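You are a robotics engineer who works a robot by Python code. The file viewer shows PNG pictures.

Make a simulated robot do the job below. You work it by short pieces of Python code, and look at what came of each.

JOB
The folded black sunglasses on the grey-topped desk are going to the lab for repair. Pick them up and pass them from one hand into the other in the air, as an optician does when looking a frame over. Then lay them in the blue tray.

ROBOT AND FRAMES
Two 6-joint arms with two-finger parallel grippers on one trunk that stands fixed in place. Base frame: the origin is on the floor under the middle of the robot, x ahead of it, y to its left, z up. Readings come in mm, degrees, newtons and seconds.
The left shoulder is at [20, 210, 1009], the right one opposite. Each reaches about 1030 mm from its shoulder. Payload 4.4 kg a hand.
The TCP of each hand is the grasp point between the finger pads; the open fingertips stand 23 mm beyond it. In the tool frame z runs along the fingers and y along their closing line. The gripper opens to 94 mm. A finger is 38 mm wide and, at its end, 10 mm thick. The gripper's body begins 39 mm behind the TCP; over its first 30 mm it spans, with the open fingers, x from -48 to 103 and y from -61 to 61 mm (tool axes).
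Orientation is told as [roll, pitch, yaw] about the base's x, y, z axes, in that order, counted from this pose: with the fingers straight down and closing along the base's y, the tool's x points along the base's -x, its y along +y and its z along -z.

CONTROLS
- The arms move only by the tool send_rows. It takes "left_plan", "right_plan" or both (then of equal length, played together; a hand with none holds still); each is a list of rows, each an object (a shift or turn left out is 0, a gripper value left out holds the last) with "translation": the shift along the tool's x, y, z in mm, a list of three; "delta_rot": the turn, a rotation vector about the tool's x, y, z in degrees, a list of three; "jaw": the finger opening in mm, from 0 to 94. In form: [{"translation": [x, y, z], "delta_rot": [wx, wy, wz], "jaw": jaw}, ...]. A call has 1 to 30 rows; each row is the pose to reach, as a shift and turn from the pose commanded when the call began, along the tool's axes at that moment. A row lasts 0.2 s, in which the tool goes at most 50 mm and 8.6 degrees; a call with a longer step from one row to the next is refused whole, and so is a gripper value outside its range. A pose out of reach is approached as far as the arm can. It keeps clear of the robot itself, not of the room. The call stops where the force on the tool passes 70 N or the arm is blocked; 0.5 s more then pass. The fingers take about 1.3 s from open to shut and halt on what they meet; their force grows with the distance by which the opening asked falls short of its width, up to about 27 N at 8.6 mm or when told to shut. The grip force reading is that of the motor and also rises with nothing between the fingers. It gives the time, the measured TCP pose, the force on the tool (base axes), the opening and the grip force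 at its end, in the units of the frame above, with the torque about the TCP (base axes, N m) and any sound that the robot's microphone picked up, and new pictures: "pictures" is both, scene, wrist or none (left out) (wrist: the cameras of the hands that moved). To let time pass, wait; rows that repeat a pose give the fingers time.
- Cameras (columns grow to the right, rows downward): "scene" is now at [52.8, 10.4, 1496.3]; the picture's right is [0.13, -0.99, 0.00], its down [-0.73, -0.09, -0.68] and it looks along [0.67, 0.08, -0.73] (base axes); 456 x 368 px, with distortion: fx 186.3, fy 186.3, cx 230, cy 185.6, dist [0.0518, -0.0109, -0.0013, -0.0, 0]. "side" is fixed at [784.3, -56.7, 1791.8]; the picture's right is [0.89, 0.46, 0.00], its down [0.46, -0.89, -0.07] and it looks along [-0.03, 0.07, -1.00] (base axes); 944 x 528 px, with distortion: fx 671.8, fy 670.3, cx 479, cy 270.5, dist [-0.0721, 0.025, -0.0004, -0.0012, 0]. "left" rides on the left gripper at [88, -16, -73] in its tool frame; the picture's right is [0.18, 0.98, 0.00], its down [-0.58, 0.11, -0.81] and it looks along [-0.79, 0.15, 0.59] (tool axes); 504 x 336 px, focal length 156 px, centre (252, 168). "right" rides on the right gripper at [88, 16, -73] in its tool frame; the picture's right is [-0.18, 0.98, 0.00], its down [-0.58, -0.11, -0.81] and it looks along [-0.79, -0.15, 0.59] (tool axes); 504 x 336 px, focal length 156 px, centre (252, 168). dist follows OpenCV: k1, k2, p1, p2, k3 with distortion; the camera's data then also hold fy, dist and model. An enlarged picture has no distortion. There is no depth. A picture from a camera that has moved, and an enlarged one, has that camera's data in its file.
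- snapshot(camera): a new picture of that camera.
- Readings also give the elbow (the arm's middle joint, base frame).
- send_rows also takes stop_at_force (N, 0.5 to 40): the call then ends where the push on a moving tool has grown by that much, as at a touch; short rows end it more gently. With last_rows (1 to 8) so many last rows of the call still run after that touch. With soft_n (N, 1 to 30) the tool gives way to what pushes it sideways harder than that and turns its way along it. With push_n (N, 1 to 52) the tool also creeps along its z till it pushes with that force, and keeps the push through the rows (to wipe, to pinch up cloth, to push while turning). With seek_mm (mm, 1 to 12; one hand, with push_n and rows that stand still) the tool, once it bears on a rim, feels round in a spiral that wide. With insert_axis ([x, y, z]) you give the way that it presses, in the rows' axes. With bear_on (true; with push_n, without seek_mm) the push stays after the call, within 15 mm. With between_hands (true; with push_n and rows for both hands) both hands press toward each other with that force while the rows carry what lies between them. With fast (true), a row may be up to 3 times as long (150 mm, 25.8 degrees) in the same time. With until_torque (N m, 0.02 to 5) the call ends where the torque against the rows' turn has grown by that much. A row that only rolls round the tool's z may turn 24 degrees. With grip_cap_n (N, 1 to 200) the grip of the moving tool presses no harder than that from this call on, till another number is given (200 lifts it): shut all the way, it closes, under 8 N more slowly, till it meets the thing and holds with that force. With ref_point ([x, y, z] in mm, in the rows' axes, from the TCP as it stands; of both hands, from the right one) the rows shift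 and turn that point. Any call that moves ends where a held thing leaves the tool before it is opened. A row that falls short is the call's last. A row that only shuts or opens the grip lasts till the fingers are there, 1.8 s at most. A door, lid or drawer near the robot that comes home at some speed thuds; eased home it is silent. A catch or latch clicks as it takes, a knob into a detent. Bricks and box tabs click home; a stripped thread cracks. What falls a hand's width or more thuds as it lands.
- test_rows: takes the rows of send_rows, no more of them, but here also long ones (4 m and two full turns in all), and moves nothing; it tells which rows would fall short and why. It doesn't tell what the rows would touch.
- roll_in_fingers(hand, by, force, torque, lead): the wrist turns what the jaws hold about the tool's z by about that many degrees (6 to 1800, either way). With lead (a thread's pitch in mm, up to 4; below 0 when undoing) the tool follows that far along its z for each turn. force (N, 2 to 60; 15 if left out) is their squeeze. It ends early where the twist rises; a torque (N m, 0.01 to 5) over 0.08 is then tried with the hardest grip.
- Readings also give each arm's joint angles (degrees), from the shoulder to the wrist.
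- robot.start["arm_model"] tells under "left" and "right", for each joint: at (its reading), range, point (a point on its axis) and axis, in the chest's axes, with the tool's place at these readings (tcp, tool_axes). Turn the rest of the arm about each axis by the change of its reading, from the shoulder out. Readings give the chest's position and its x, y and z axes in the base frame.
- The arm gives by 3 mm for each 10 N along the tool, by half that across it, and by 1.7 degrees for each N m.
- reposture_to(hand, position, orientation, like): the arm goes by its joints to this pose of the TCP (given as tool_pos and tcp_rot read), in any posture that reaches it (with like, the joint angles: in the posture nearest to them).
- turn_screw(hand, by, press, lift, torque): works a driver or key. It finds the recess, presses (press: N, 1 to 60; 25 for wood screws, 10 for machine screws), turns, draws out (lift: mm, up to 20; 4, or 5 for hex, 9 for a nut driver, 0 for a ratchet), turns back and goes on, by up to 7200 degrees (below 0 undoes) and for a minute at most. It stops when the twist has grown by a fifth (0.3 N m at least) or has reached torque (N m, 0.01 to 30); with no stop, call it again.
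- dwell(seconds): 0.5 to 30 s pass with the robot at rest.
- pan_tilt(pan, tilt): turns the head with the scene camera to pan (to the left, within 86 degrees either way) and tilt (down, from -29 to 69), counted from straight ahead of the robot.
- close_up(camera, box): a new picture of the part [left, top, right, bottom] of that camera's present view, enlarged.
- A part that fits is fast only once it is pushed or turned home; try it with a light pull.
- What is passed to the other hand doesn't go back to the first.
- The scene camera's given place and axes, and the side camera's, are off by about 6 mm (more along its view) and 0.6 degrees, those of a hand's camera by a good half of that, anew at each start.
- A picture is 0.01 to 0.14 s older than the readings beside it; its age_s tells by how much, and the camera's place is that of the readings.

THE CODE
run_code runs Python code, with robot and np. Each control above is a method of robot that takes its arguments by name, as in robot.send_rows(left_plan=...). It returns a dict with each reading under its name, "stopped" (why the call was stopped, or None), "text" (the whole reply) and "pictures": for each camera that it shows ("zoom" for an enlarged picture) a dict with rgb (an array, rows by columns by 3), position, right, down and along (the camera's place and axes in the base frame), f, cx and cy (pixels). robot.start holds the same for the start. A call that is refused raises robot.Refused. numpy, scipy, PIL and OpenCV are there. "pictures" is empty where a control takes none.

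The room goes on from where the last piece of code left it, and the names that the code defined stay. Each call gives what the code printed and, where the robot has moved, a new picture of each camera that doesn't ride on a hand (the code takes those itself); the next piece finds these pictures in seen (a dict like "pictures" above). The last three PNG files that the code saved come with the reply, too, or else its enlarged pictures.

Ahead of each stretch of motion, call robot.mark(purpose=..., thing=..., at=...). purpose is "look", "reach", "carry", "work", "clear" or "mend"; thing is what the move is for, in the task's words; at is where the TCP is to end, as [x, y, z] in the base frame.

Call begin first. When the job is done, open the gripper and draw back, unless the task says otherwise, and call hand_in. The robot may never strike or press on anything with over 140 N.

Request:
begin()

```text
The code runs in /workdir/runs/start0.
time_s: 0.0
left_tool_pos: [572.4, 303.1, 1078.2]
left_tcp_rot: [-0.1, -0.1, 0.1]
left_force: [1.1, -0.4, 0.3]
left_torque: [0.01, 0.0, 0.0]
left_opening: 94.2
left_finger_force: 0.0
left_joint angles: [-6.3, 21.0, 0.0, 104.6, -23.5, 58.8, 19.3]
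left_elbow: [227.4, 331.6, 1413.4]
right_tool_pos: [539.1, -257.7, 1091.3]
right_tcp_rot: [0.0, -0.1, 0.1]
right_force: [-1.0, -0.3, 0.1]
right_torque: [-0.02, -0.03, 0.0]
right_opening: 94.2
right_finger_force: 0.1
right_joint angles: [-12.1, 17.8, 0.0, 110.0, -23.1, 58.7, 25.3]
right_elbow: [199.9, -322.8, 1427.3]
chest position: [-1.6, -0.4, 1008.3]
chest axes: [[1.0, 0.0, 0.0], [0.0, 1.0, 0.0], [0.0, 0.0, 1.0]]
head pan, tilt: [7.2, 47.2]
at 0 s; pictures: scene, side
```

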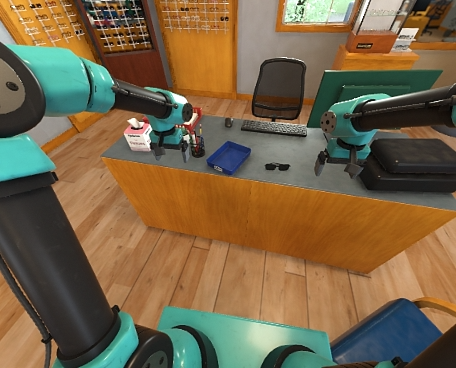

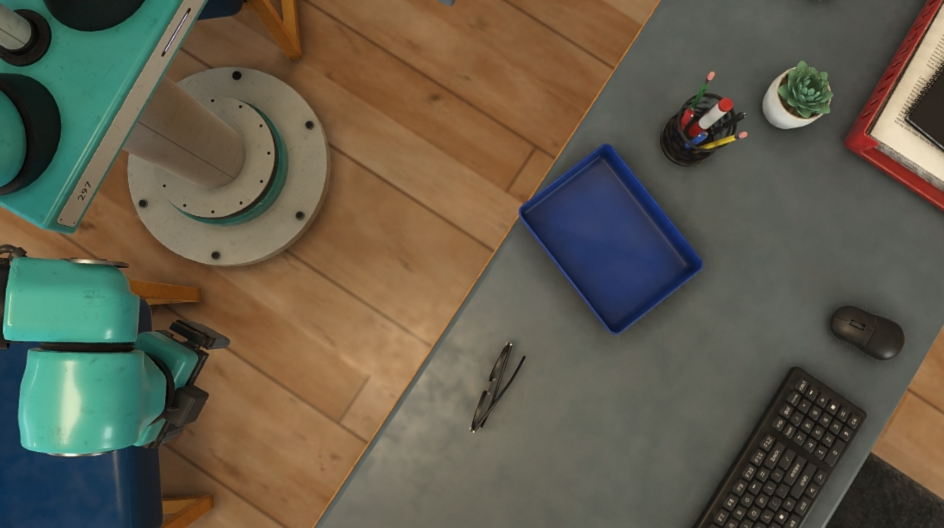

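```python
from PIL import Image
import json
print({k:v for k,v in robot.start.items() if k not in('pictures','text')})
z1=robot.close_up(camera="side",box=[430,325,570,445])
z2=robot.close_up(camera="scene",box=[245,142,311,192])
z3=robot.close_up(camera="scene",box=[190,120,310,200])
for z in (z1,z2,z3):
    p=z['pictures']['zoom'];print({k:(v if k!='rgb' else v.shape) for k,v in p.items()})
for k,p in robot.start['pictures'].items(): print(k,{k:(v if k!='rgb' else v.shape) for k,v in p.items()})
```

```text
{'stopped': None, 'time_s': 0.0, 'left_tool_pos': [572.4, 303.1, 1078.2], 'left_tcp_rot': [-0.1, -0.1, 0.1], 'left_force': [1.1, -0.4, 0.3], 'left_torque': [0.01, 0.0, 0.0], 'left_opening': 94.2, 'left_finger_force': 0.0, 'left_joint angles': [-6.3, 21.0, 0.0, 104.6, -23.5, 58.8, 19.3], 'left_elbow': [227.4, 331.6, 1413.4], 'right_tool_pos': [539.1, -257.7, 1091.3], 'right_tcp_rot': [0.0, -0.1, 0.1], 'right_force': [-1.0, -0.3, 0.1], 'right_torque': [-0.02, -0.03, 0.0], 'right_opening': 94.2, 'right_finger_force': 0.1, 'right_joint angles': [-12.1, 17.8, 0.0, 110.0, -23.1, 58.7, 25.3], 'right_elbow': [199.9, -322.8, 1427.3], 'chest position': [-1.6, -0.4, 1008.3], 'chest axes': [[1.0, 0.0, 0.0], [0.0, 1.0, 0.0], [0.0, 0.0, 1.0]], 'head pan, tilt': [7.2, 47.2], 'arm_model': {'left': {'at': [-6.31, 21.04, 0.0, 104.62, -23.46, 58.84, 19.35], 'range': [[-129.0, 129.0], [-84.0, 118.0], [0.0, 0.0], [2.0, 147.0], [-164.0, 164.0], [-115.0, 115.0], [-172.0, 172.0]], 'point': [[20.0, 148.4, -167.7], [20.0, 209.6, 0.0], [70.1, 249.3, 124.9], [224.9, 332.9, 403.9], [344.4, 308.3, 374.8], [571.2, 303.4, 244.6], [571.2, 303.4, 174.6]], 'axis': [[0.0, 0.3429, 0.9394], [0.1099, 0.9337, -0.3408], [0.0, 0.0, 0.0], [0.1099, 0.9337, -0.3408], [-0.8076, 0.2838, 0.5169], [0.3315, 0.9435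, -0.0001], [-0.0004, 0.0002, 1.0]], 'slides': [False, False, False, False, False, False, False], 'tcp': [571.3, 303.4, 67.6], 'tool_axes': [[-1.0, 0.0002, -0.0004], [0.0002, 1.0, -0.0002], [0.0004, -0.0002, -1.0]]}, 'right': {'at': [-12.05, 17.79, 0.0, 110.04, -23.11, 58.69, 25.31], 'range': [[-129.0, 129.0], [-84.0, 118.0], [0.0, 0.0], [2.0, 147.0], [-164.0, 164.0], [-115.0, 115.0], [-172.0, 172.0]], 'point': [[20.0, -148.4, -167.7], [20.0, -209.6, 0.0], [61.9, -247.0, 128.5], [197.9, -322.3, 419.5], [314.0, -285.2, 390.2], [538.8, -257.1, 259.3], [538.8, -257.1, 189.3]], 'axis': [[0.0, 0.3429, -0.9394], [-0.2088, 0.9187, 0.3353], [0.0, 0.0, 0.0], [-0.2088, 0.9187, 0.3353], [0.7724, 0.3652, -0.5196], [-0.4274, 0.904, 0.0], [0.0, 0.0, -1.0]], 'slides': [False, False, False, False, False, False, False], 'tcp': [538.8, -257.1, 82.3], 'tool_axes': [[-1.0, 0.0, 0.0], [0.0, 1.0, 0.0], [0.0, 0.0, -1.0]]}}}
{'position': array([ 784.3,  -56.7, 1791.8]), 'right': array([0.888 , 0.4599, 0.    ]), 'down': array([ 0.4587, -0.8856, -0.0735]), 'along': array([-0.0338,  0.0652, -0.9973]), 'f': 2894.0, 'cx': 380.4, 'cy': -235.5, 'age_s': 0.019, 'rgb': (523, 944, 3)}
{'position': array([  52.8,   10.4, 1496.3]), 'right': array([ 0.1251, -0.9921,  0.    ]), 'down': array([-0.7283, -0.0918, -0.679 ]), 'along': array([ 0.6737,  0.0849, -0.7341]), 'f': 1299.6, 'cx': -104.1, 'cy': 315.2, 'age_s': 0.036, 'rgb': (373, 456, 3)}
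{'position': array([  52.8,   10.4, 1496.3]), 'right': array([ 0.1251, -0.9921,  0.    ]), 'down': array([-0.7283, -0.0918, -0.679 ]), 'along': array([ 0.6737,  0.0849, -0.7341]), 'f': 713.1, 'cx': 152.5, 'cy': 283.1, 'age_s': 0.036, 'rgb': (373, 456, 3)}
scene {'position': array([  52.8,   10.4, 1496.3]), 'right': array([ 0.1251, -0.9921,  0.    ]), 'down': array([-0.7283, -0.0918, -0.679 ]), 'along': array([ 0.6737,  0.0849, -0.7341]), 'f': 186.3, 'cx': 230.0, 'cy': 185.6, 'fy': 186.3, 'dist': array([ 0.0518, -0.0109, -0.0013, -0.    ,  0.    ]), 'model': 'radial', 'age_s': 0.036, 'rgb': (368, 456, 3)}
right {'position': array([ 451.7, -239.4, 1163.1]), 'right': array([1.827e-01, 9.832e-01, 8.000e-04]), 'down': array([ 0.5805, -0.1085,  0.807 ]), 'along': array([ 0.7935, -0.1471, -0.5906]), 'f': 156.2, 'cx': 252.0, 'cy': 168.0, 'age_s': 0.047, 'rgb': (336, 504, 3)}
left {'position': array([ 484.1,  286. , 1148.9]), 'right': array([-1.831e-01,  9.831e-01,  1.000e-04]), 'down': array([0.5811, 0.1082, 0.8066]), 'along': array([ 0.793 ,  0.1477, -0.5911]), 'f': 156.2, 'cx': 252.0, 'cy': 168.0, 'age_s': 0.022, 'rgb': (336, 504, 3)}
side {'position': array([ 784.3,  -56.7, 1791.8]), 'right': array([0.888 , 0.4599, 0.    ]), 'down': array([ 0.4587, -0.8856, -0.0735]), 'along': array([-0.0338,  0.0652, -0.9973]), 'f': 671.8, 'cx': 479.0, 'cy': 270.5, 'fy': 670.3, 'dist': array([-0.0721,  0.025 , -0.0004, -0.0012,  0.    ]), 'model': 'radial', 'age_s': 0.019, 'rgb': (528, 944, 3)}
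at 0 s; pictures: 002_zoom.png, 003_zoom.png, 004_zoom.png
```

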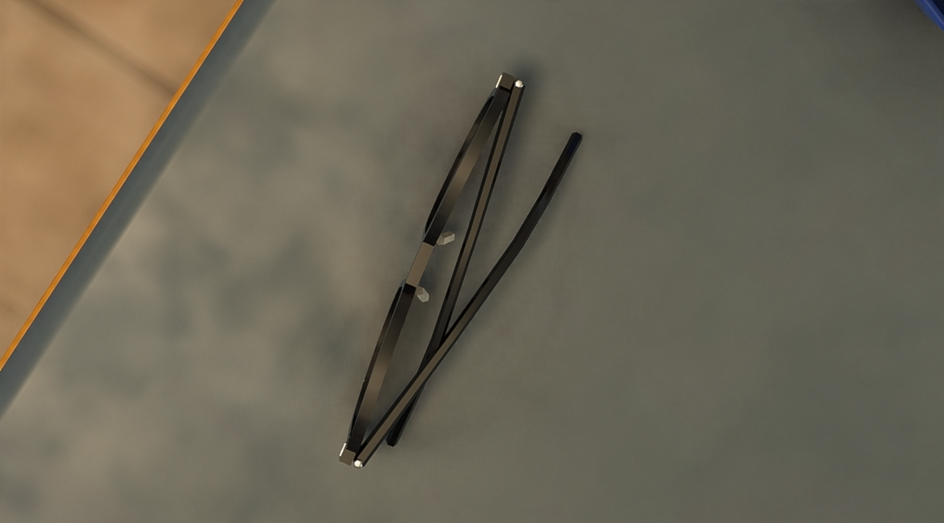

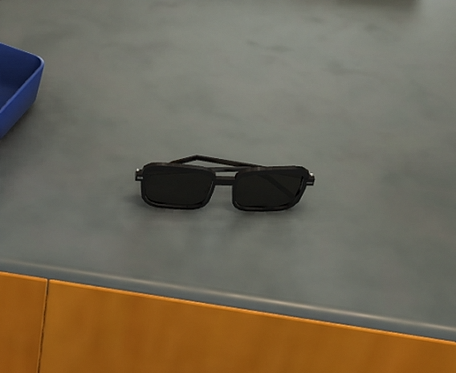

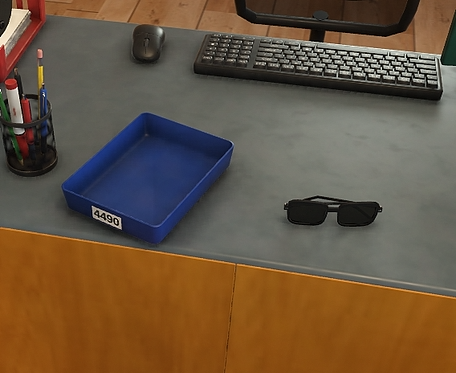

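```python
import cv2
from scipy.spatial.transform import Rotation as Ro
def ray(p,u,v):
    if 'dist' in p:
        K=np.array([[p['f'],0,p['cx']],[0,p['fy'],p['cy']],[0,0,1.]])
        x,y=cv2.undistortPoints(np.array([[[u,v]]],float),K,np.array(p['dist'],float))[0,0]
    else:
        x,y=(u-p['cx'])/p['f'],(v-p['cy'])/p['f']
    d=x*np.array(p['right'])+y*np.array(p['down'])+np.array(p['along'])
    return np.array(p['position'],float),d/np.linalg.norm(d)
def tri(*rs):
    A=np.zeros((3,3));b=np.zeros(3)
    for o,d in rs:
        M=np.eye(3)-np.outer(d,d);A+=M;b+=M@o
    X=np.linalg.solve(A,b)
    return X.round(1),[round(float(np.linalg.norm(np.cross(X-o,d))),1) for o,d in rs]
def onz(r,z):
    o,d=r;return o+d*(z-o[2])/d[2]
def proj(p,X):
    d=np.array(X,float)-p['position']
    x,y=d@p['right']/(d@p['along']),d@p['down']/(d@p['along'])
    if 'dist' in p:
        k1,k2,p1,p2,k3=p['dist'];r2=x*x+y*y;s=1+k1*r2+k2*r2*r2
        x,y=x*s+2*p1*x*y+p2*(r2+2*x*x),y*s+p1*(r2+2*y*y)+2*p2*x*y
    return np.array([p['cx']+p['f']*x,p['cy']+p.get('fy',p['f'])*y])
P1,P2,P3=[z['pictures']['zoom'] for z in (z1,z2,z3)]
S=robot.start['pictures']['side']
print('left hinge',tri(ray(P1,502,80),ray(P2,138,174)))
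print('right hinge',tri(ray(P1,344,452),ray(P2,311,179)))
print('bridge',tri(ray(P1,420,264),ray(P2,225,168)))
for a,b in [((519,211),(62,186)),((607,144),(145,112)),((703,264),(235,142)),((616,334),(160,229))]:
    print('tray',tri(ray(S,*a),ray(P3,*b)))
for a,b in [((607,144),(62,186)),((703,264),(145,112)),((616,334),(235,142)),((519,211),(160,229))]:
    print('tray',tri(ray(S,*a),ray(P3,*b)))
Image.fromarray(robot.start['pictures']['right']['rgb']).resize((1008,672)).save('r.png')
Image.fromarray(robot.start['pictures']['left']['rgb']).resize((1008,672)).save('l.png')
```

```text
left hinge (array([834.8, -74.2, 831.5]), [6.0, 6.0])
right hinge (array([ 843.8, -205.8,  832.5]), [6.4, 6.4])
bridge (array([ 837.6, -139. ,  841.9]), [5.8, 5.8])
tray (array([756.1, 157.6, 897.1]), [59.3, 59.3])
tray (array([820.1, 157.7, 995. ]), [43.8, 43.8])
tray (array([1008.9,   76.5,  842.7]), [84.3, 84.3])
tray (array([1010.1,   74.8,  600.8]), [42.3, 42.3])
tray (array([832.2, 247.3, 837.8]), [7.3, 7.3])
tray (array([1033.2,  154. ,  837.2]), [8.0, 8.0])
tray (array([965.2,   6. , 840.1]), [8.5, 8.5])
tray (array([763. ,  99. , 834.6]), [9.6, 9.6])
at 0 s; pictures: r.png, l.png
```

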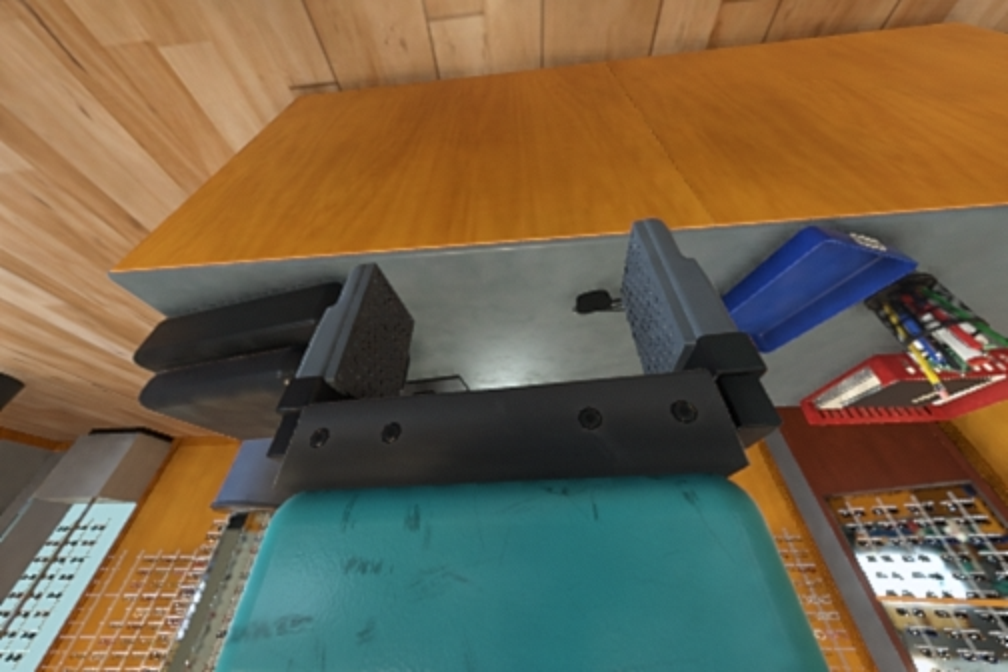

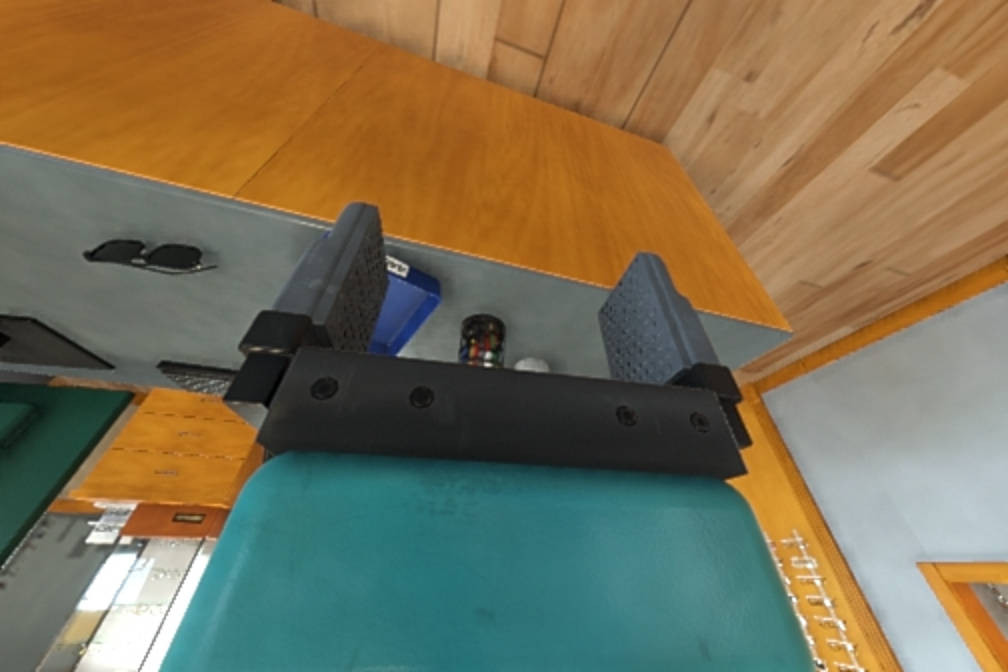

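```python
def zoom(cam,box,name=None):
    p=robot.close_up(camera=cam,box=[int(round(b)) for b in box])['pictures']['zoom']
    if name:
        im=Image.fromarray(p['rgb'])
        s=2 if im.size[0]<600 else 1
        if s==2:
            im=im.resize((im.size[0]*2,im.size[1]*2),Image.LANCZOS)
            p=dict(p);p['f']*=2;p['cx']=p['cx']*2+.5;p['cy']=p['cy']*2+.5;p['rgb']=np.array(im)
        im.save(name)
    return p
ZL=zoom('left',[32,100,116,156],'a.png')
ZR=zoom('right',[265,122,349,178],'b.png')
ZS=zoom('scene',[240,136,316,197],'c.png')
```

```text
at 0 s; pictures: a.png, b.png, c.png
```

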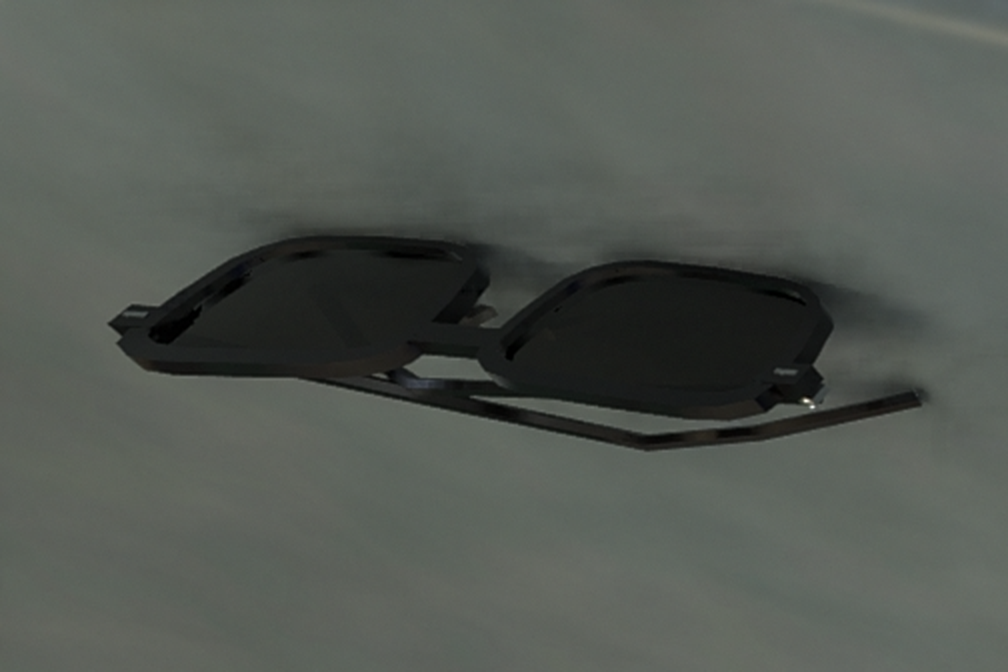

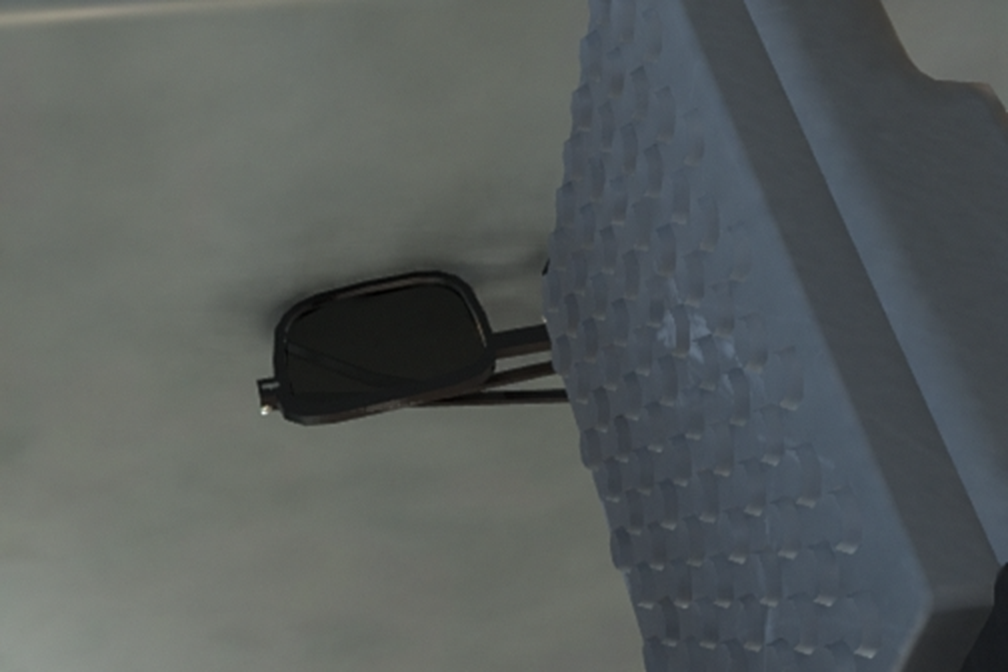

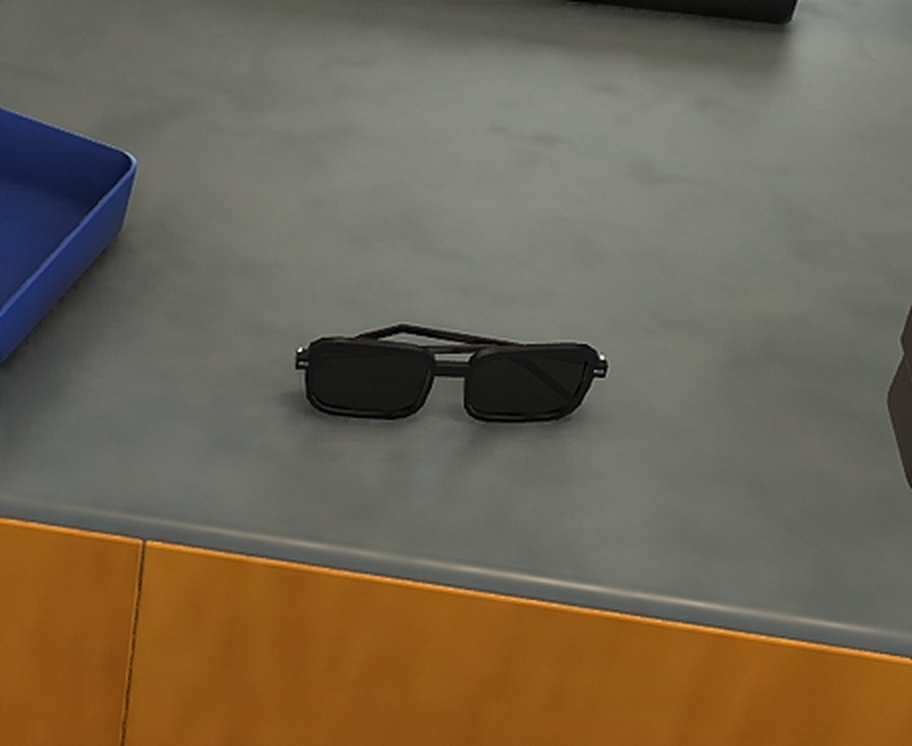

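```python
rh=dict(side=ray(P1,358.5,463.5),scene=ray(ZS,602,357),right=ray(ZR,266,410))
rplate=dict(side=ray(P1,343,449),scene=ray(ZS,600,370),right=ray(ZR,267,386),left=ray(ZL,137,314))
lplate=dict(side=ray(P1,499,80),scene=ray(ZS,301,364),left=ray(ZL,786,372))
lh=dict(side=ray(P1,519,84),scene=ray(ZS,301,350),left=ray(ZL,809,402))
bend=dict(side=ray(P1,515,249),scene=ray(ZS,402,326),left=ray(ZL,647,446))
tip=dict(side=ray(P1,577,135),left=ray(ZL,918,398))
import itertools
for n,d in dict(rh=rh,rplate=rplate,lplate=lplate,lh=lh,bend=bend,tip=tip).items():
    print(n,tri(*d.values()))
    for a,b in itertools.combinations(d,2): print('    ',a,b,tri(d[a],d[b]))
```

```text
rh (array([ 847.8, -203.4,  836.4]), [4.3, 8.8, 5.2])
     side scene (array([ 849.7, -206.7,  832.7]), [6.2, 6.2])
     side right (array([ 850.3, -199.1,  834.9]), [1.1, 1.1])
     scene right (array([ 810.6, -202. ,  866.2]), [0.7, 0.7])
rplate (array([ 844.4, -202.2,  826.5]), [2.5, 10.8, 6.3, 6.7])
     side scene (array([ 843.2, -205.5,  830.7]), [6.5, 6.5])
     side right (array([ 843.9, -198. ,  831.8]), [0.8, 0.8])
     side left (array([ 844.4, -201. ,  819.4]), [0.6, 0.6])
     scene right (array([ 805.4, -201.4,  863.3]), [0.6, 0.6])
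     scene left (array([ 857.9, -216.8,  812.5]), [4.4, 4.4])
     right left (array([ 843.4, -196.8,  826. ]), [4.5, 4.5])
lplate (array([836.2, -74. , 822.1]), [5.4, 7.9, 3.3])
     side scene (array([834. , -74.8, 828.4]), [6.1, 6.1])
     side left (array([834.5, -69.3, 821.6]), [0.8, 0.8])
     scene left (array([848.1, -82.6, 812.1]), [2.8, 2.8])
lh (array([843. , -72.7, 824.2]), [6.0, 9.0, 3.8])
     side scene (array([840.3, -73.6, 831.3]), [6.9, 6.9])
     side left (array([841. , -67.3, 823.6]), [0.6, 0.6])
     scene left (array([857.3, -82.6, 812.4]), [3.0, 3.0])
bend (array([ 867.1, -120.2,  822.3]), [4.6, 7.7, 3.9])
     side scene (array([ 864. , -120.8,  829.8]), [5.3, 5.3])
     side left (array([ 865.5, -115.9,  820.8]), [0.2, 0.2])
     scene left (array([ 880.1, -129.1,  812.4]), [3.0, 3.0])
tip (array([868.5, -73.9, 792.7]), [0.5, 0.5])
     side left (array([868.5, -73.9, 792.7]), [0.5, 0.5])
at 0 s; pictures: none, as the robot has not moved
```

```python
G1=zoom('scene',[300,105,390,190],'a.png')
G2=zoom('scene',[130,90,220,175],'b.png')
G3=zoom('side',[0,290,260,470],'c.png')
```

```text
at 0 s; pictures: a.png, b.png, c.png
```

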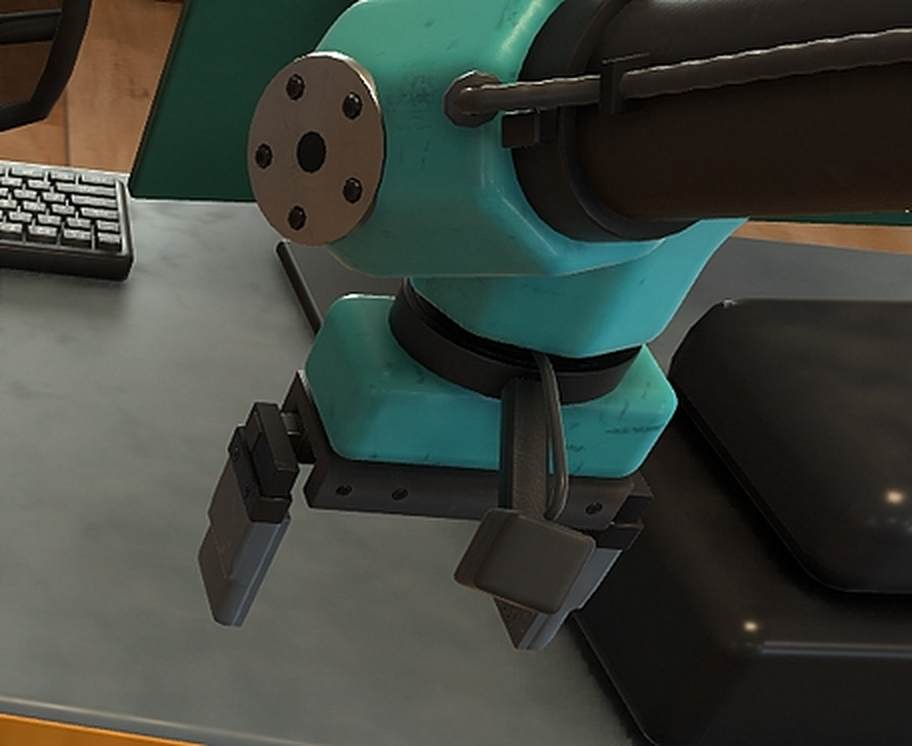

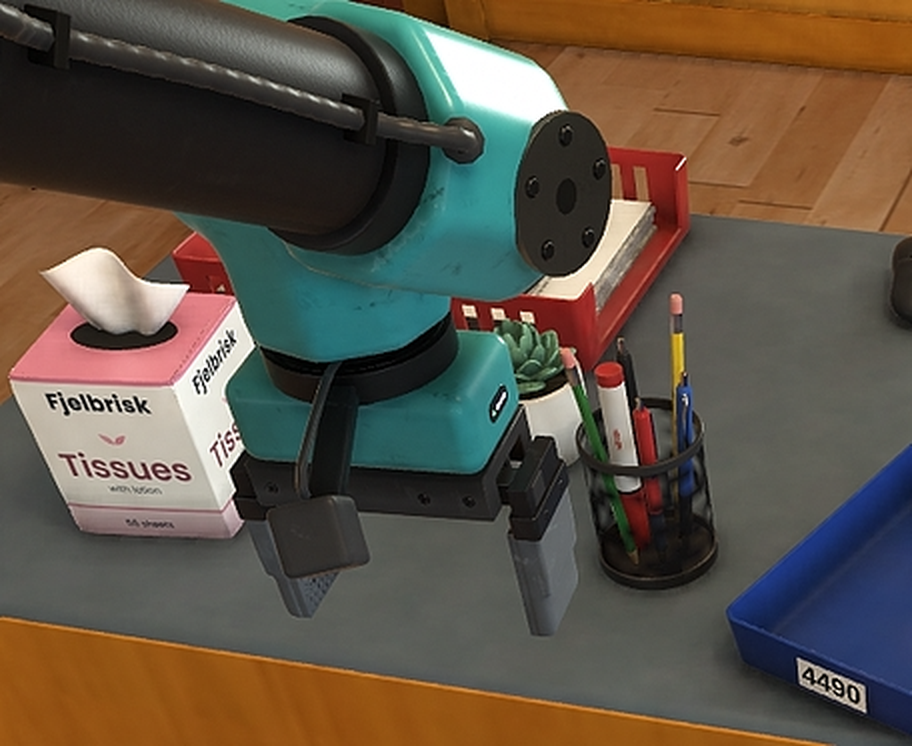

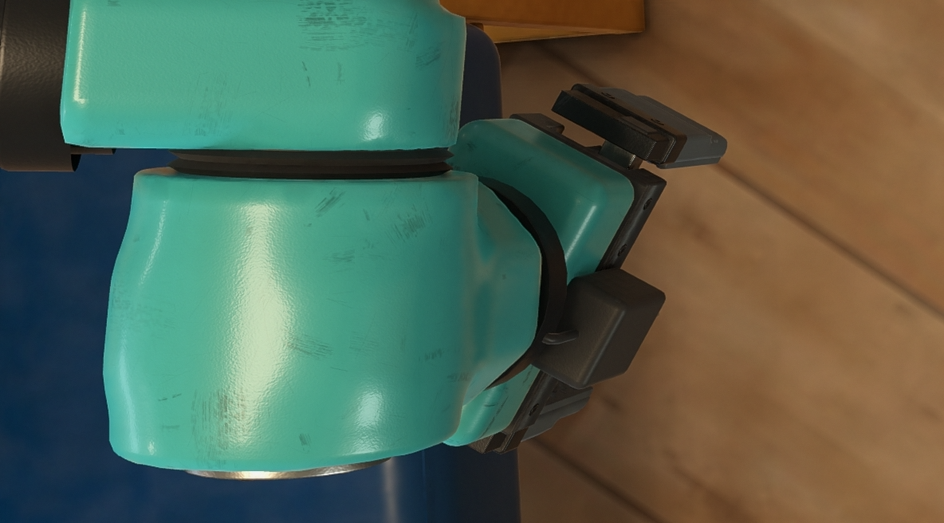

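```python
np.set_printoptions(precision=1,suppress=True)
R0=np.diag([-1.,1,-1])
def rotm(rpy): return Ro.from_euler('xyz',rpy,degrees=True).as_matrix()@R0
def rpy(R): return Ro.from_matrix(R@R0.T).as_euler('xyz',degrees=True)
pr=np.array(robot.start['right_tool_pos']);Rr=rotm(robot.start['right_tcp_rot'])
print('finger tip corner',[Rr.T@(onz(ray(G3,*q),1091-23)-pr) for q in[(727,143),(718,163),(590,400)]])
for z in(1150,1170,1190):
    print(z,[Rr.T@(onz(ray(G3,*q),z)-pr) for q in[(620,268),(665,293),(628,369),(585,388),(570,280),(535,360)]])
print('wrist',[Rr.T@(onz(ray(S,*q),1091+177)-pr) for q in[(75,258),(85,455),(20,400),(135,400)]])
for n,q,z in [('R plate',(343,449),826),('R lens out',(352,435),830),('R lens in',(404,285),830),('L lens in',(428,236),830),('L lens out',(495,92),830),('L plate',(499,80),826),('R hinge',(360,465),826),('bend back',(520,251),824),('tip',(582,137),798),('inner tip',(394,445),798),('L hinge',(521,84),826)]:
    print(n,onz(ray(P1,*q),z))
T1=zoom('side',[480,120,740,350],'a.png')
T2=zoom('right',[350,100,470,180],'b.png')
T3=zoom('left',[160,110,265,180],'c.png')
```

```text
finger tip corner [array([-16.7,  56.6,  23.3]), array([-17.3,  48.4,  23.3]), array([-17.4, -52.5,  23.3])]
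1150 [array([-30.9,  19.3, -58.6]), array([-48.5,  19. , -58.6]), array([-49.7,  -9. , -58.6]), array([-39.9, -21.2, -58.6]), array([-17.8,   8. , -58.7]), array([-20.3, -20.7, -58.7])]
1170 [array([-37.6,  25. , -78.6]), array([-54.7,  24.7, -78.6]), array([-55.9,  -2.4, -78.6]), array([-46.4, -14.2, -78.6]), array([-24.9,  14. , -78.7]), array([-27.4, -13.9, -78.7])]
1190 [array([-44.3,  30.6, -98.6]), array([-60.9,  30.3, -98.6]), array([-62. ,   4.1, -98.6]), array([-52.8,  -7.3, -98.6]), array([-32.1,  20. , -98.6]), array([-34.4,  -7. , -98.6])]
wrist [array([  63.7,   95.6, -176.8]), array([ -20. ,  -36.6, -176.7]), array([  48.1,  -24.1, -176.8]), array([ -35.1,   20.2, -176.6])]
R plate [ 844.5 -199.7  826. ]
R lens out [ 844.8 -193.7  830. ]
R lens in [ 837.5 -142.7  830. ]
L lens in [ 837.2 -124.9  830. ]
L lens out [835.3 -72.8 830. ]
L plate [834.8 -68.7 826. ]
R hinge [ 851.8 -201.7  826. ]
bend back [ 866.9 -115.6  824. ]
tip [870.3 -73.2 798. ]
inner tip [ 860.9 -194.7  798. ]
L hinge [841.9 -66.5 826. ]
at 0 s; pictures: a.png, b.png, c.png
```

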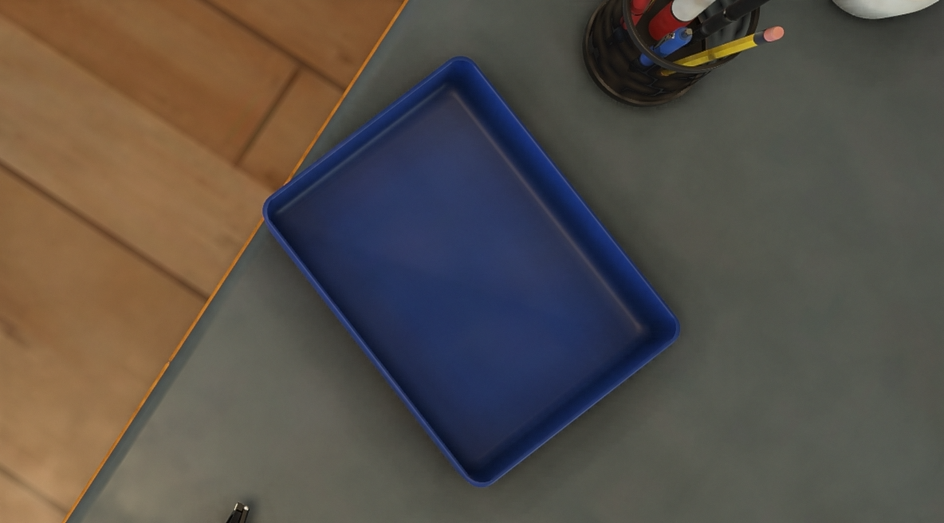

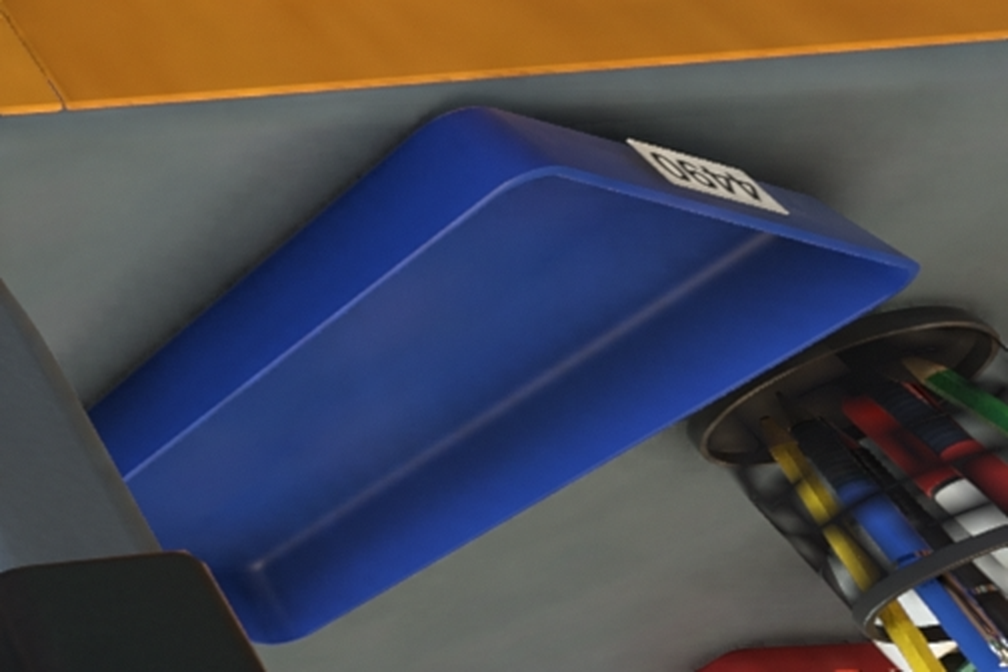

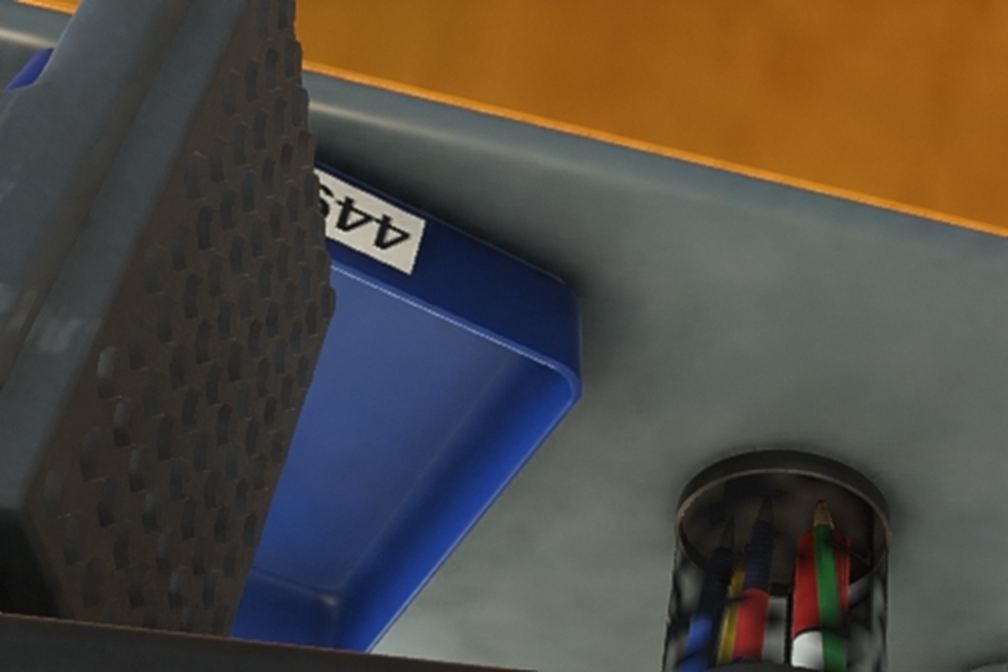

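```python
print('near-right rim',tri(ray(T1,264,210),ray(T2,535,173)))
print('near-left rim',tri(ray(T1,460,57),ray(T2,915,272),ray(T3,578,385)),tri(ray(T1,460,57),ray(T3,578,385)))
print('far-left rim',tri(ray(T1,679,328),ray(T2,275,642)))
print('far-left floor',tri(ray(T1,641,329),ray(T2,258,567),ray(T3,335,600)),tri(ray(T1,641,329),ray(T3,335,600)),tri(ray(T1,641,329),ray(T2,258,567)))
rim=np.array([onz(ray(T1,*q),836) for q in[(264,210),(460,57),(679,328),(481,486)]]);print(rim,rim.mean(0))
print(np.linalg.norm(rim[1]-rim[0]),np.linalg.norm(rim[2]-rim[1]),np.degrees(np.arctan2(*(rim[2]-rim[1])[1::-1])))
print('pencil',tri(ray(T1,778,33),ray(G2,676,297)),'green',tri(ray(S,711,75),ray(G2,567,353)),'cup',onz(ray(T1,645,45),797))
AM=robot.start['arm_model'];CH=np.array(robot.start['chest position'])
def fk(h,q):
    m=AM[h];R=np.eye(3);t=np.zeros(3);pts=[];axs=[]
    for i in range(7):
        a=np.array(m['axis'][i]);p=np.array(m['point'][i])
        pts.append(R@p+t+CH);axs.append(R@a)
        if np.linalg.norm(a)==0: continue
        Ri=Ro.from_rotvec(a/np.linalg.norm(a)*np.radians(q[i]-m['at'][i])).as_matrix()
        t=t+R@(p-Ri@p);R=R@Ri
    return R@np.array(m['tcp'])+t+CH,R@np.array(m['tool_axes']).T,pts,axs
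from scipy.optimize import least_squares
def ik(h,p,R,q0=None):
    q0=np.array(AM[h]['at'] if q0 is None else q0,float)
    def f(q):
        pp,RR,_,_=fk(h,q);return np.r_[pp-p,200*Ro.from_matrix(RR@R.T).as_rotvec(),1e-3*(q-q0)]
    s=least_squares(f,q0);return s.x,np.linalg.norm(s.fun[:6])
# pitch>0 leans the hand back toward its camera side?
for r_ in ([0,25,96],[0,-25,96]): print(r_,rotm(r_).T.round(2).tolist())
```

```text
near-right rim (array([763.2, 107.9, 841.1]), [1.2, 1.2])
near-left rim (array([830.9, 255.6, 838. ]), [1.1, 0.3, 0.8]) (array([831.2, 255.5, 837.5]), [0.9, 0.9])
far-left rim (array([1034. ,  160.9,  837.1]), [1.1, 1.1])
far-left floor (array([1019.1,  158.7,  804.3]), [1.7, 2.2, 1.8]) (array([1020.9,  158. ,  800.9]), [0.1, 0.1]) (array([1018.7,  157.9,  806.7]), [1.5, 1.5])
[[ 763.9  107.9  836. ]
 [ 830.9  255.1  836. ]
 [1033.7  162.1  836. ]
 [ 966.4   14.1  836. ]] [898.7 134.8 836. ]
161.74347213373466 223.1535694719605 -24.640671791845158
pencil (array([975.7, 298.3, 968.2]), [6.8, 6.8]) green (array([904.2, 348.2, 968. ]), [6.9, 6.9]) cup [939.8 332.5 797. ]
[0, 25, 96] [[0.09, -0.9, 0.42], [-0.99, -0.1, 0.0], [0.04, -0.42, -0.91]]
[0, -25, 96] [[0.09, -0.9, -0.42], [-0.99, -0.1, -0.0], [-0.04, 0.42, -0.91]]
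at 0 s; pictures: none, as the robot has not moved
```

```python
from scipy.spatial import cKDTree
def boxpts(lo,hi,st=8):
    g=[np.linspace(a,b,max(2,int((b-a)/st)+1)) for a,b in zip(lo,hi)]
    P=np.stack(np.meshgrid(*g),-1).reshape(-1,3)
    return P[(np.isclose(P,lo)|np.isclose(P,hi)).any(1)]
def cyl(a,b,r,st=12):
    d=b-a;L=np.linalg.norm(d);d=d/L;u=np.cross(d,[.3,.5,.8]);u/=np.linalg.norm(u);v=np.cross(d,u)
    an=np.linspace(0,2*np.pi,20,endpoint=False);ring=np.outer(np.cos(an),u)+np.outer(np.sin(an),v)
    return np.vstack([a+d*s+r*ring for s in np.linspace(0,L,int(L/st)+2)]+[e+k*r*ring for e in(a,b) for k in(.33,.66)])
BODY=np.vstack([boxpts([-35,-61,-97],[35,61,-39]),boxpts([-60,-30,-102],[0,30,-62]),boxpts([70,-34,-100],[112,34,-56])])
FING=boxpts([-19,-35,-39],[19,35,23])
def armpts(h,q):
    p,R,pts,axs=fk(h,q)
    w=pts[5];a4=axs[4];f=pts[4]+a4*((w-pts[4])@a4);o=(f-w)/np.linalg.norm(f-w)
    return np.vstack([BODY@R.T+p,cyl(p-97*R[:,2],p-222*R[:,2],47),cyl(w+25*o,w+110*o,47),cyl(f,pts[4],42)])
def gframe(yaw,roll=0,tilt=0): # glasses: x to the back, y to their left end, z up
    return Ro.from_euler('ZXY',[yaw,tilt,roll],degrees=True).as_matrix()
def hands(c,G,tR,tL,d=80):
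    return (c+G@[0,-d/2,0],G@rotm([0,-tR,90+8])),(c+G@[0,d/2,0],G@rotm([0,-tL,-90-4]))
res=[]
for tR,tL in[(15,15),(20,20),(25,25),(30,30)]:
  for x in(620,740):
    for yaw in(0,25,45):
      for roll in(0,-30,-50):
        (a,A),(b,B)=hands(np.array([x,0,1000.]),gframe(yaw,roll),tR,tL)
        qr,er=ik('right',a,A);ql,el=ik('left',b,B)
        dd=cKDTree(armpts('right',qr)).query(armpts('left',ql))[0].min()
        print(tR,x,yaw,roll,'clear %.0f'%dd,'err %.0f %.0f'%(er,el),qr.round(),ql.round())
```

```text
15 620 0 0 clear 2 err 0 0 [-22.  40.  -0.  95.  -5.  50. -72.] [-22.  39.   0.  95.  -6.  48. -68.]
15 620 0 -30 clear 3 err 0 0 [-19.  32.   0. 122. -82.  11.  -9.] [-17.  32.  -0. 122. -91.  11.   3.]
15 620 0 -50 clear 3 err 0 0 [ -21.   34.   -0.  109.   64.  -16. -161.] [ -22.   34.    0.  110.   59.  -17. -151.]
15 620 25 0 clear 2 err 0 0 [-22.  44.  -0.  87.  -4.  60. -97.] [-24.  36.   0. 103. -12.  39. -36.]
15 620 25 -30 clear 3 err 0 0 [ -21.   36.   -0.  104.   -2.   22. -108.] [-22.  32.  -0. 125. -97.  26.  35.]
15 620 25 -50 clear 3 err 0 0 [-19.  34.   0. 119. -29. -11. -87.] [ -20.   34.    0.  129. -130.   44.   59.]
15 620 45 0 clear 3 err 0 0 [ -23.   47.    0.   81.   -6.   68. -115.] [-26.  35.   0. 109. -22.  33.  -6.]
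15 620 45 -30 clear 3 err 0 0 [  -6.   39.    0.  100. -163.  -34.   25.] [-27.  34.   0. 124. -86.  38.  47.]
15 620 45 -50 clear 3 err 0 0 [ -8.  36.   0. 116. -99. -22. -41.] [ -28.   38.   -0.  127. -106.   56.   61.]
15 740 0 0 clear 1 err 0 0 [-19.  53.   0.  66.  -5.  65. -77.] [-19.  53.  -0.  67.  -5.  63. -73.]
15 740 0 -30 clear 3 err 0 0 [-20.  43.   0.  94. -34.  21. -58.] [-19.  43.  -0.  95. -37.  19. -51.]
15 740 0 -50 clear 3 err 0 0 [  -8.   42.    0.  104. -155.   12.   48.] [ -12.   43.   -0.   88.  111.   -8. -212.]
15 740 25 0 clear 2 err 0 0 [ -19.   59.    0.   54.   -4.   78. -102.] [-20.  48.   0.  77. -10.  52. -44.]
15 740 25 -30 clear 3 err 0 0 [ -17.   48.   -0.   78.    1.   36. -113.] [-20.  42.   0. 103. -75.  26.   8.]
15 740 25 -50 clear 3 err 0 0 [-11.  43.  -0. 102. -81. -10. -41.] [ -17.   42.    0.  110. -123.   36.   46.]
15 740 45 0 clear 2 err 0 0 [ -19.   65.   -0.   42.   -6.   88. -121.] [-22.  46.   0.  84. -16.  45. -18.]
15 740 45 -30 clear 3 err 0 0 [ -16.   52.   -0.   66.   10.   51. -138.] [-24.  44.  -0. 103. -75.  38.  28.]
15 740 45 -50 clear 3 err 0 0 [  -4.   48.    0.   89. -129.  -31.  -12.] [ -23.   46.   -0.  108. -103.   51.   48.]
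20 620 0 0 clear 2 err 0 0 [-21.  39.   0.  94.   1.  49. -77.] [-21.  39.  -0.  95.   1.  48. -73.]
20 620 0 -30 clear 5 err 0 0 [-19.  32.   0. 121. -70.   7. -21.] [-15.  32.  -0. 122. -95.   5.   5.]
20 620 0 -50 clear 2 err 0 0 [ -21.   33.   -0.  111.   52.  -12. -149.] [ -22.   33.   -0.  112.   43.  -14. -136.]
20 620 25 0 clear 5 err 0 0 [ -21.   44.    0.   84.    1.   62. -101.] [-23.  35.   0. 104.  -7.  35. -42.]
20 620 25 -30 clear 5 err 0 0 [  -6.   36.   -0.  107. -159.  -24.   37.] [ -19.   32.   -0.  126. -109.   21.   43.]
20 620 25 -50 clear 5 err 0 0 [-15.  34.   0. 121. -54. -15. -66.] [ -17.   34.    0.  130. -139.   40.   64.]
20 620 45 0 clear 5 err 0 0 [ -21.   48.   -0.   78.   -1.   72. -118.] [-25.  34.  -0. 112. -22.  27.  -7.]
20 620 45 -30 clear 5 err 0 0 [  -6.   40.    0.   98. -160.  -39.   21.] [-25.  33.   0. 126. -97.  34.  54.]
20 620 45 -50 clear 5 err 0 0 [  -6.   37.   -0.  113. -111.  -28.  -31.] [ -26.   37.    0.  129. -114.   53.   65.]
20 740 0 0 clear 1 err 0 0 [-18.  53.  -0.  65.   1.  65. -80.] [-18.  52.  -0.  66.   0.  63. -76.]
20 740 0 -30 clear 2 err 0 0 [-19.  44.  -0.  91. -18.  22. -74.] [-19.  43.   0.  92. -19.  19. -68.]
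20 740 0 -50 clear 4 err 2 1 [  -7.   42.   -0.   95. -196.    2.   88.] [  -7.   42.   -0.   94.  156.    2. -261.]
20 740 25 0 clear 3 err 0 0 [ -18.   60.    0.   50.    0.   81. -104.] [-19.  47.  -0.  79.  -5.  48. -48.]
20 740 25 -30 clear 5 err 0 0 [ -16.   48.   -0.   75.    8.   40. -120.] [-19.  41.  -0. 105. -80.  20.  12.]
20 740 25 -50 clear 5 err 0 0 [  -7.   44.   -0.  100. -101.  -16.  -24.] [ -15.   42.   -0.  111. -132.   32.   52.]
20 740 45 0 clear 3 err 0 0 [ -18.   67.   -0.   36.   -2.   94. -122.] [-21.  45.   0.  87. -14.  39. -20.]
20 740 45 -30 clear 5 err 0 0 [ -15.   54.    0.   62.   14.   58. -140.] [-22.  42.  -0. 105. -82.  33.  34.]
20 740 45 -50 clear 5 err 0 0 [  -3.   49.   -0.   85. -133.  -38.   -8.] [ -22.   44.   -0.  110. -110.   48.   53.]
25 620 0 0 clear 4 err 0 0 [-19.  39.  -0.  93.   7.  50. -83.] [-20.  39.   0.  94.   7.  47. -79.]
25 620 0 -30 clear 18 err 0 0 [-22.  33.  -0. 113. -15.   9. -73.] [-17.  32.  -0. 122. -69.   1. -19.]
25 620 0 -50 clear 3 err 0 0 [ -22.   33.   -0.  115.   24.  -11. -121.] [ -22.   33.    0.  117.   18.  -15. -111.]
25 620 25 0 clear 18 err 0 0 [ -19.   45.   -0.   82.    6.   65. -105.] [-22.  35.   0. 105.  -0.  31. -48.]
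25 620 25 -30 clear 18 err 0 0 [  -5.   36.    0.  106. -152.  -28.   30.] [ -15.   31.    0.  126. -124.   16.   55.]
25 620 25 -50 clear 18 err 0 0 [-11.  34.  -0. 121. -73. -19. -51.] [ -26.   34.    0.  113.   63.  -30. -136.]
25 620 45 0 clear 18 err 0 0 [ -20.   49.   -0.   75.    3.   76. -120.] [-25.  33.  -0. 114. -21.  20.  -8.]
25 620 45 -30 clear 18 err 0 0 [  -5.   41.    0.   96. -158.  -44.   19.] [ -22.   32.    0.  127. -109.   31.   63.]
25 620 45 -50 clear 18 err 0 0 [  -4.   38.   -0.  110. -119.  -34.  -25.] [ -24.   36.    0.  130. -123.   51.   70.]
25 740 0 0 clear 4 err 0 0 [-16.  53.   0.  64.   6.  65. -84.] [-16.  52.   0.  66.   6.  62. -80.]
25 740 0 -30 clear 4 err 0 0 [-18.  44.   0.  87.  -2.  24. -89.] [-18.  44.  -0.  89.  -2.  21. -85.]
25 740 0 -50 clear 5 err 5 3 [ -18.   42.   -0.   96.   10.   -1. -111.] [ -18.   42.   -0.   95.   19.   -2. -116.]
25 740 25 0 clear 13 err 0 0 [ -16.   61.    0.   47.    5.   84. -105.] [-18.  46.   0.  80.   1.  45. -53.]
25 740 25 -30 clear 18 err 0 0 [ -15.   50.    0.   71.   15.   46. -126.] [-16.  40.   0. 107. -88.  14.  18.]
25 740 25 -50 clear 18 err 0 0 [  -5.   45.    0.   97. -112.  -23.  -15.] [ -12.   41.   -0.  110. -143.   28.   60.]
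25 740 45 0 clear 2 err 0 0 [ -17.   71.   -0.   29.    2.  101. -122.] [-21.  44.  -0.  89. -11.  33. -22.]
25 740 45 -30 clear 18 err 0 0 [  -4.   55.   -0.   65. -162.  -60.   26.] [-20.  41.   0. 108. -92.  28.  42.]
25 740 45 -50 clear 18 err 0 0 [  -2.   51.   -0.   82. -135.  -45.   -6.] [ -20.   43.    0.  111. -118.   44.   58.]
30 620 0 0 clear 19 err 0 0 [-18.  40.   0.  92.  14.  50. -88.] [-18.  39.   0.  93.  14.  48. -85.]
30 620 0 -30 clear 32 err 0 0 [  -9.   32.    0.  120. -118.   -9.   19.] [-13.  32.  -0. 122. -88.  -6.  -4.]
30 620 0 -50 clear 20 err 0 0 [-21.  33.  -0. 120.  -5. -14. -94.] [-21.  33.   0. 121.  -5. -17. -90.]
30 620 25 0 clear 32 err 0 0 [ -18.   46.    0.   80.   11.   68. -108.] [-21.  34.  -0. 104.   8.  29. -57.]
30 620 25 -30 clear 32 err 0 0 [  -5.   37.   -0.  106. -147.  -32.   25.] [ -14.   32.   -0.  108.  124.   -9. -196.]
30 620 25 -50 clear 32 err 0 0 [ -8.  35.   0. 119. -88. -24. -39.] [ -26.   34.   -0.  115.   52.  -28. -126.]
30 620 45 0 clear 32 err 0 0 [ -19.   51.   -0.   72.    7.   80. -122.] [-24.  32.   0. 116. -19.  14. -10.]
30 620 45 -30 clear 32 err 0 0 [  -4.   42.    0.   94. -156.  -50.   18.] [ -19.   32.    0.  128. -122.   28.   73.]
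30 620 45 -50 clear 32 err 0 0 [  -3.   40.    0.  107. -125.  -40.  -20.] [ -21.   35.   -0.  131. -132.   49.   75.]
30 740 0 0 clear 20 err 0 0 [-15.  53.  -0.  63.  11.  65. -87.] [-15.  52.  -0.  65.  11.  62. -84.]
30 740 0 -30 clear 32 err 0 0 [ -17.   45.    0.   84.   10.   27. -102.] [  -5.   43.    0.   94. -151.  -20.   53.]
30 740 0 -50 clear 28 err 0 0 [-16.  42.  -0. 103. -34.  -8. -68.] [-16.  42.  -0. 103. -28. -10. -70.]
30 740 25 0 clear 32 err 0 0 [ -15.   62.   -0.   44.   10.   87. -106.] [-17.  46.  -0.  80.   7.  42. -58.]
30 740 25 -30 clear 32 err 0 0 [  -3.   50.    0.   77. -156.  -46.   35.] [ -13.   40.   -0.  107. -105.    8.   32.]
30 740 25 -50 clear 32 err 0 0 [  -4.   46.    0.   95. -118.  -29.  -10.] [ -18.   42.    0.   93.   72.  -17. -154.]
30 740 45 0 clear 7 err 0 0 [ -17.   76.    0.   16.    6.  111. -121.] [-20.  43.  -0.  91.  -7.  28. -27.]
30 740 45 -30 clear 32 err 0 0 [  -4.   57.    0.   62. -160.  -67.   25.] [ -17.   41.    0.  110. -105.   23.   52.]
30 740 45 -50 clear 32 err 0 0 [  -2.   53.    0.   78. -137.  -51.   -4.] [ -18.   43.    0.  112. -127.   41.   63.]
at 0 s; pictures: none, as the robot has not moved
```

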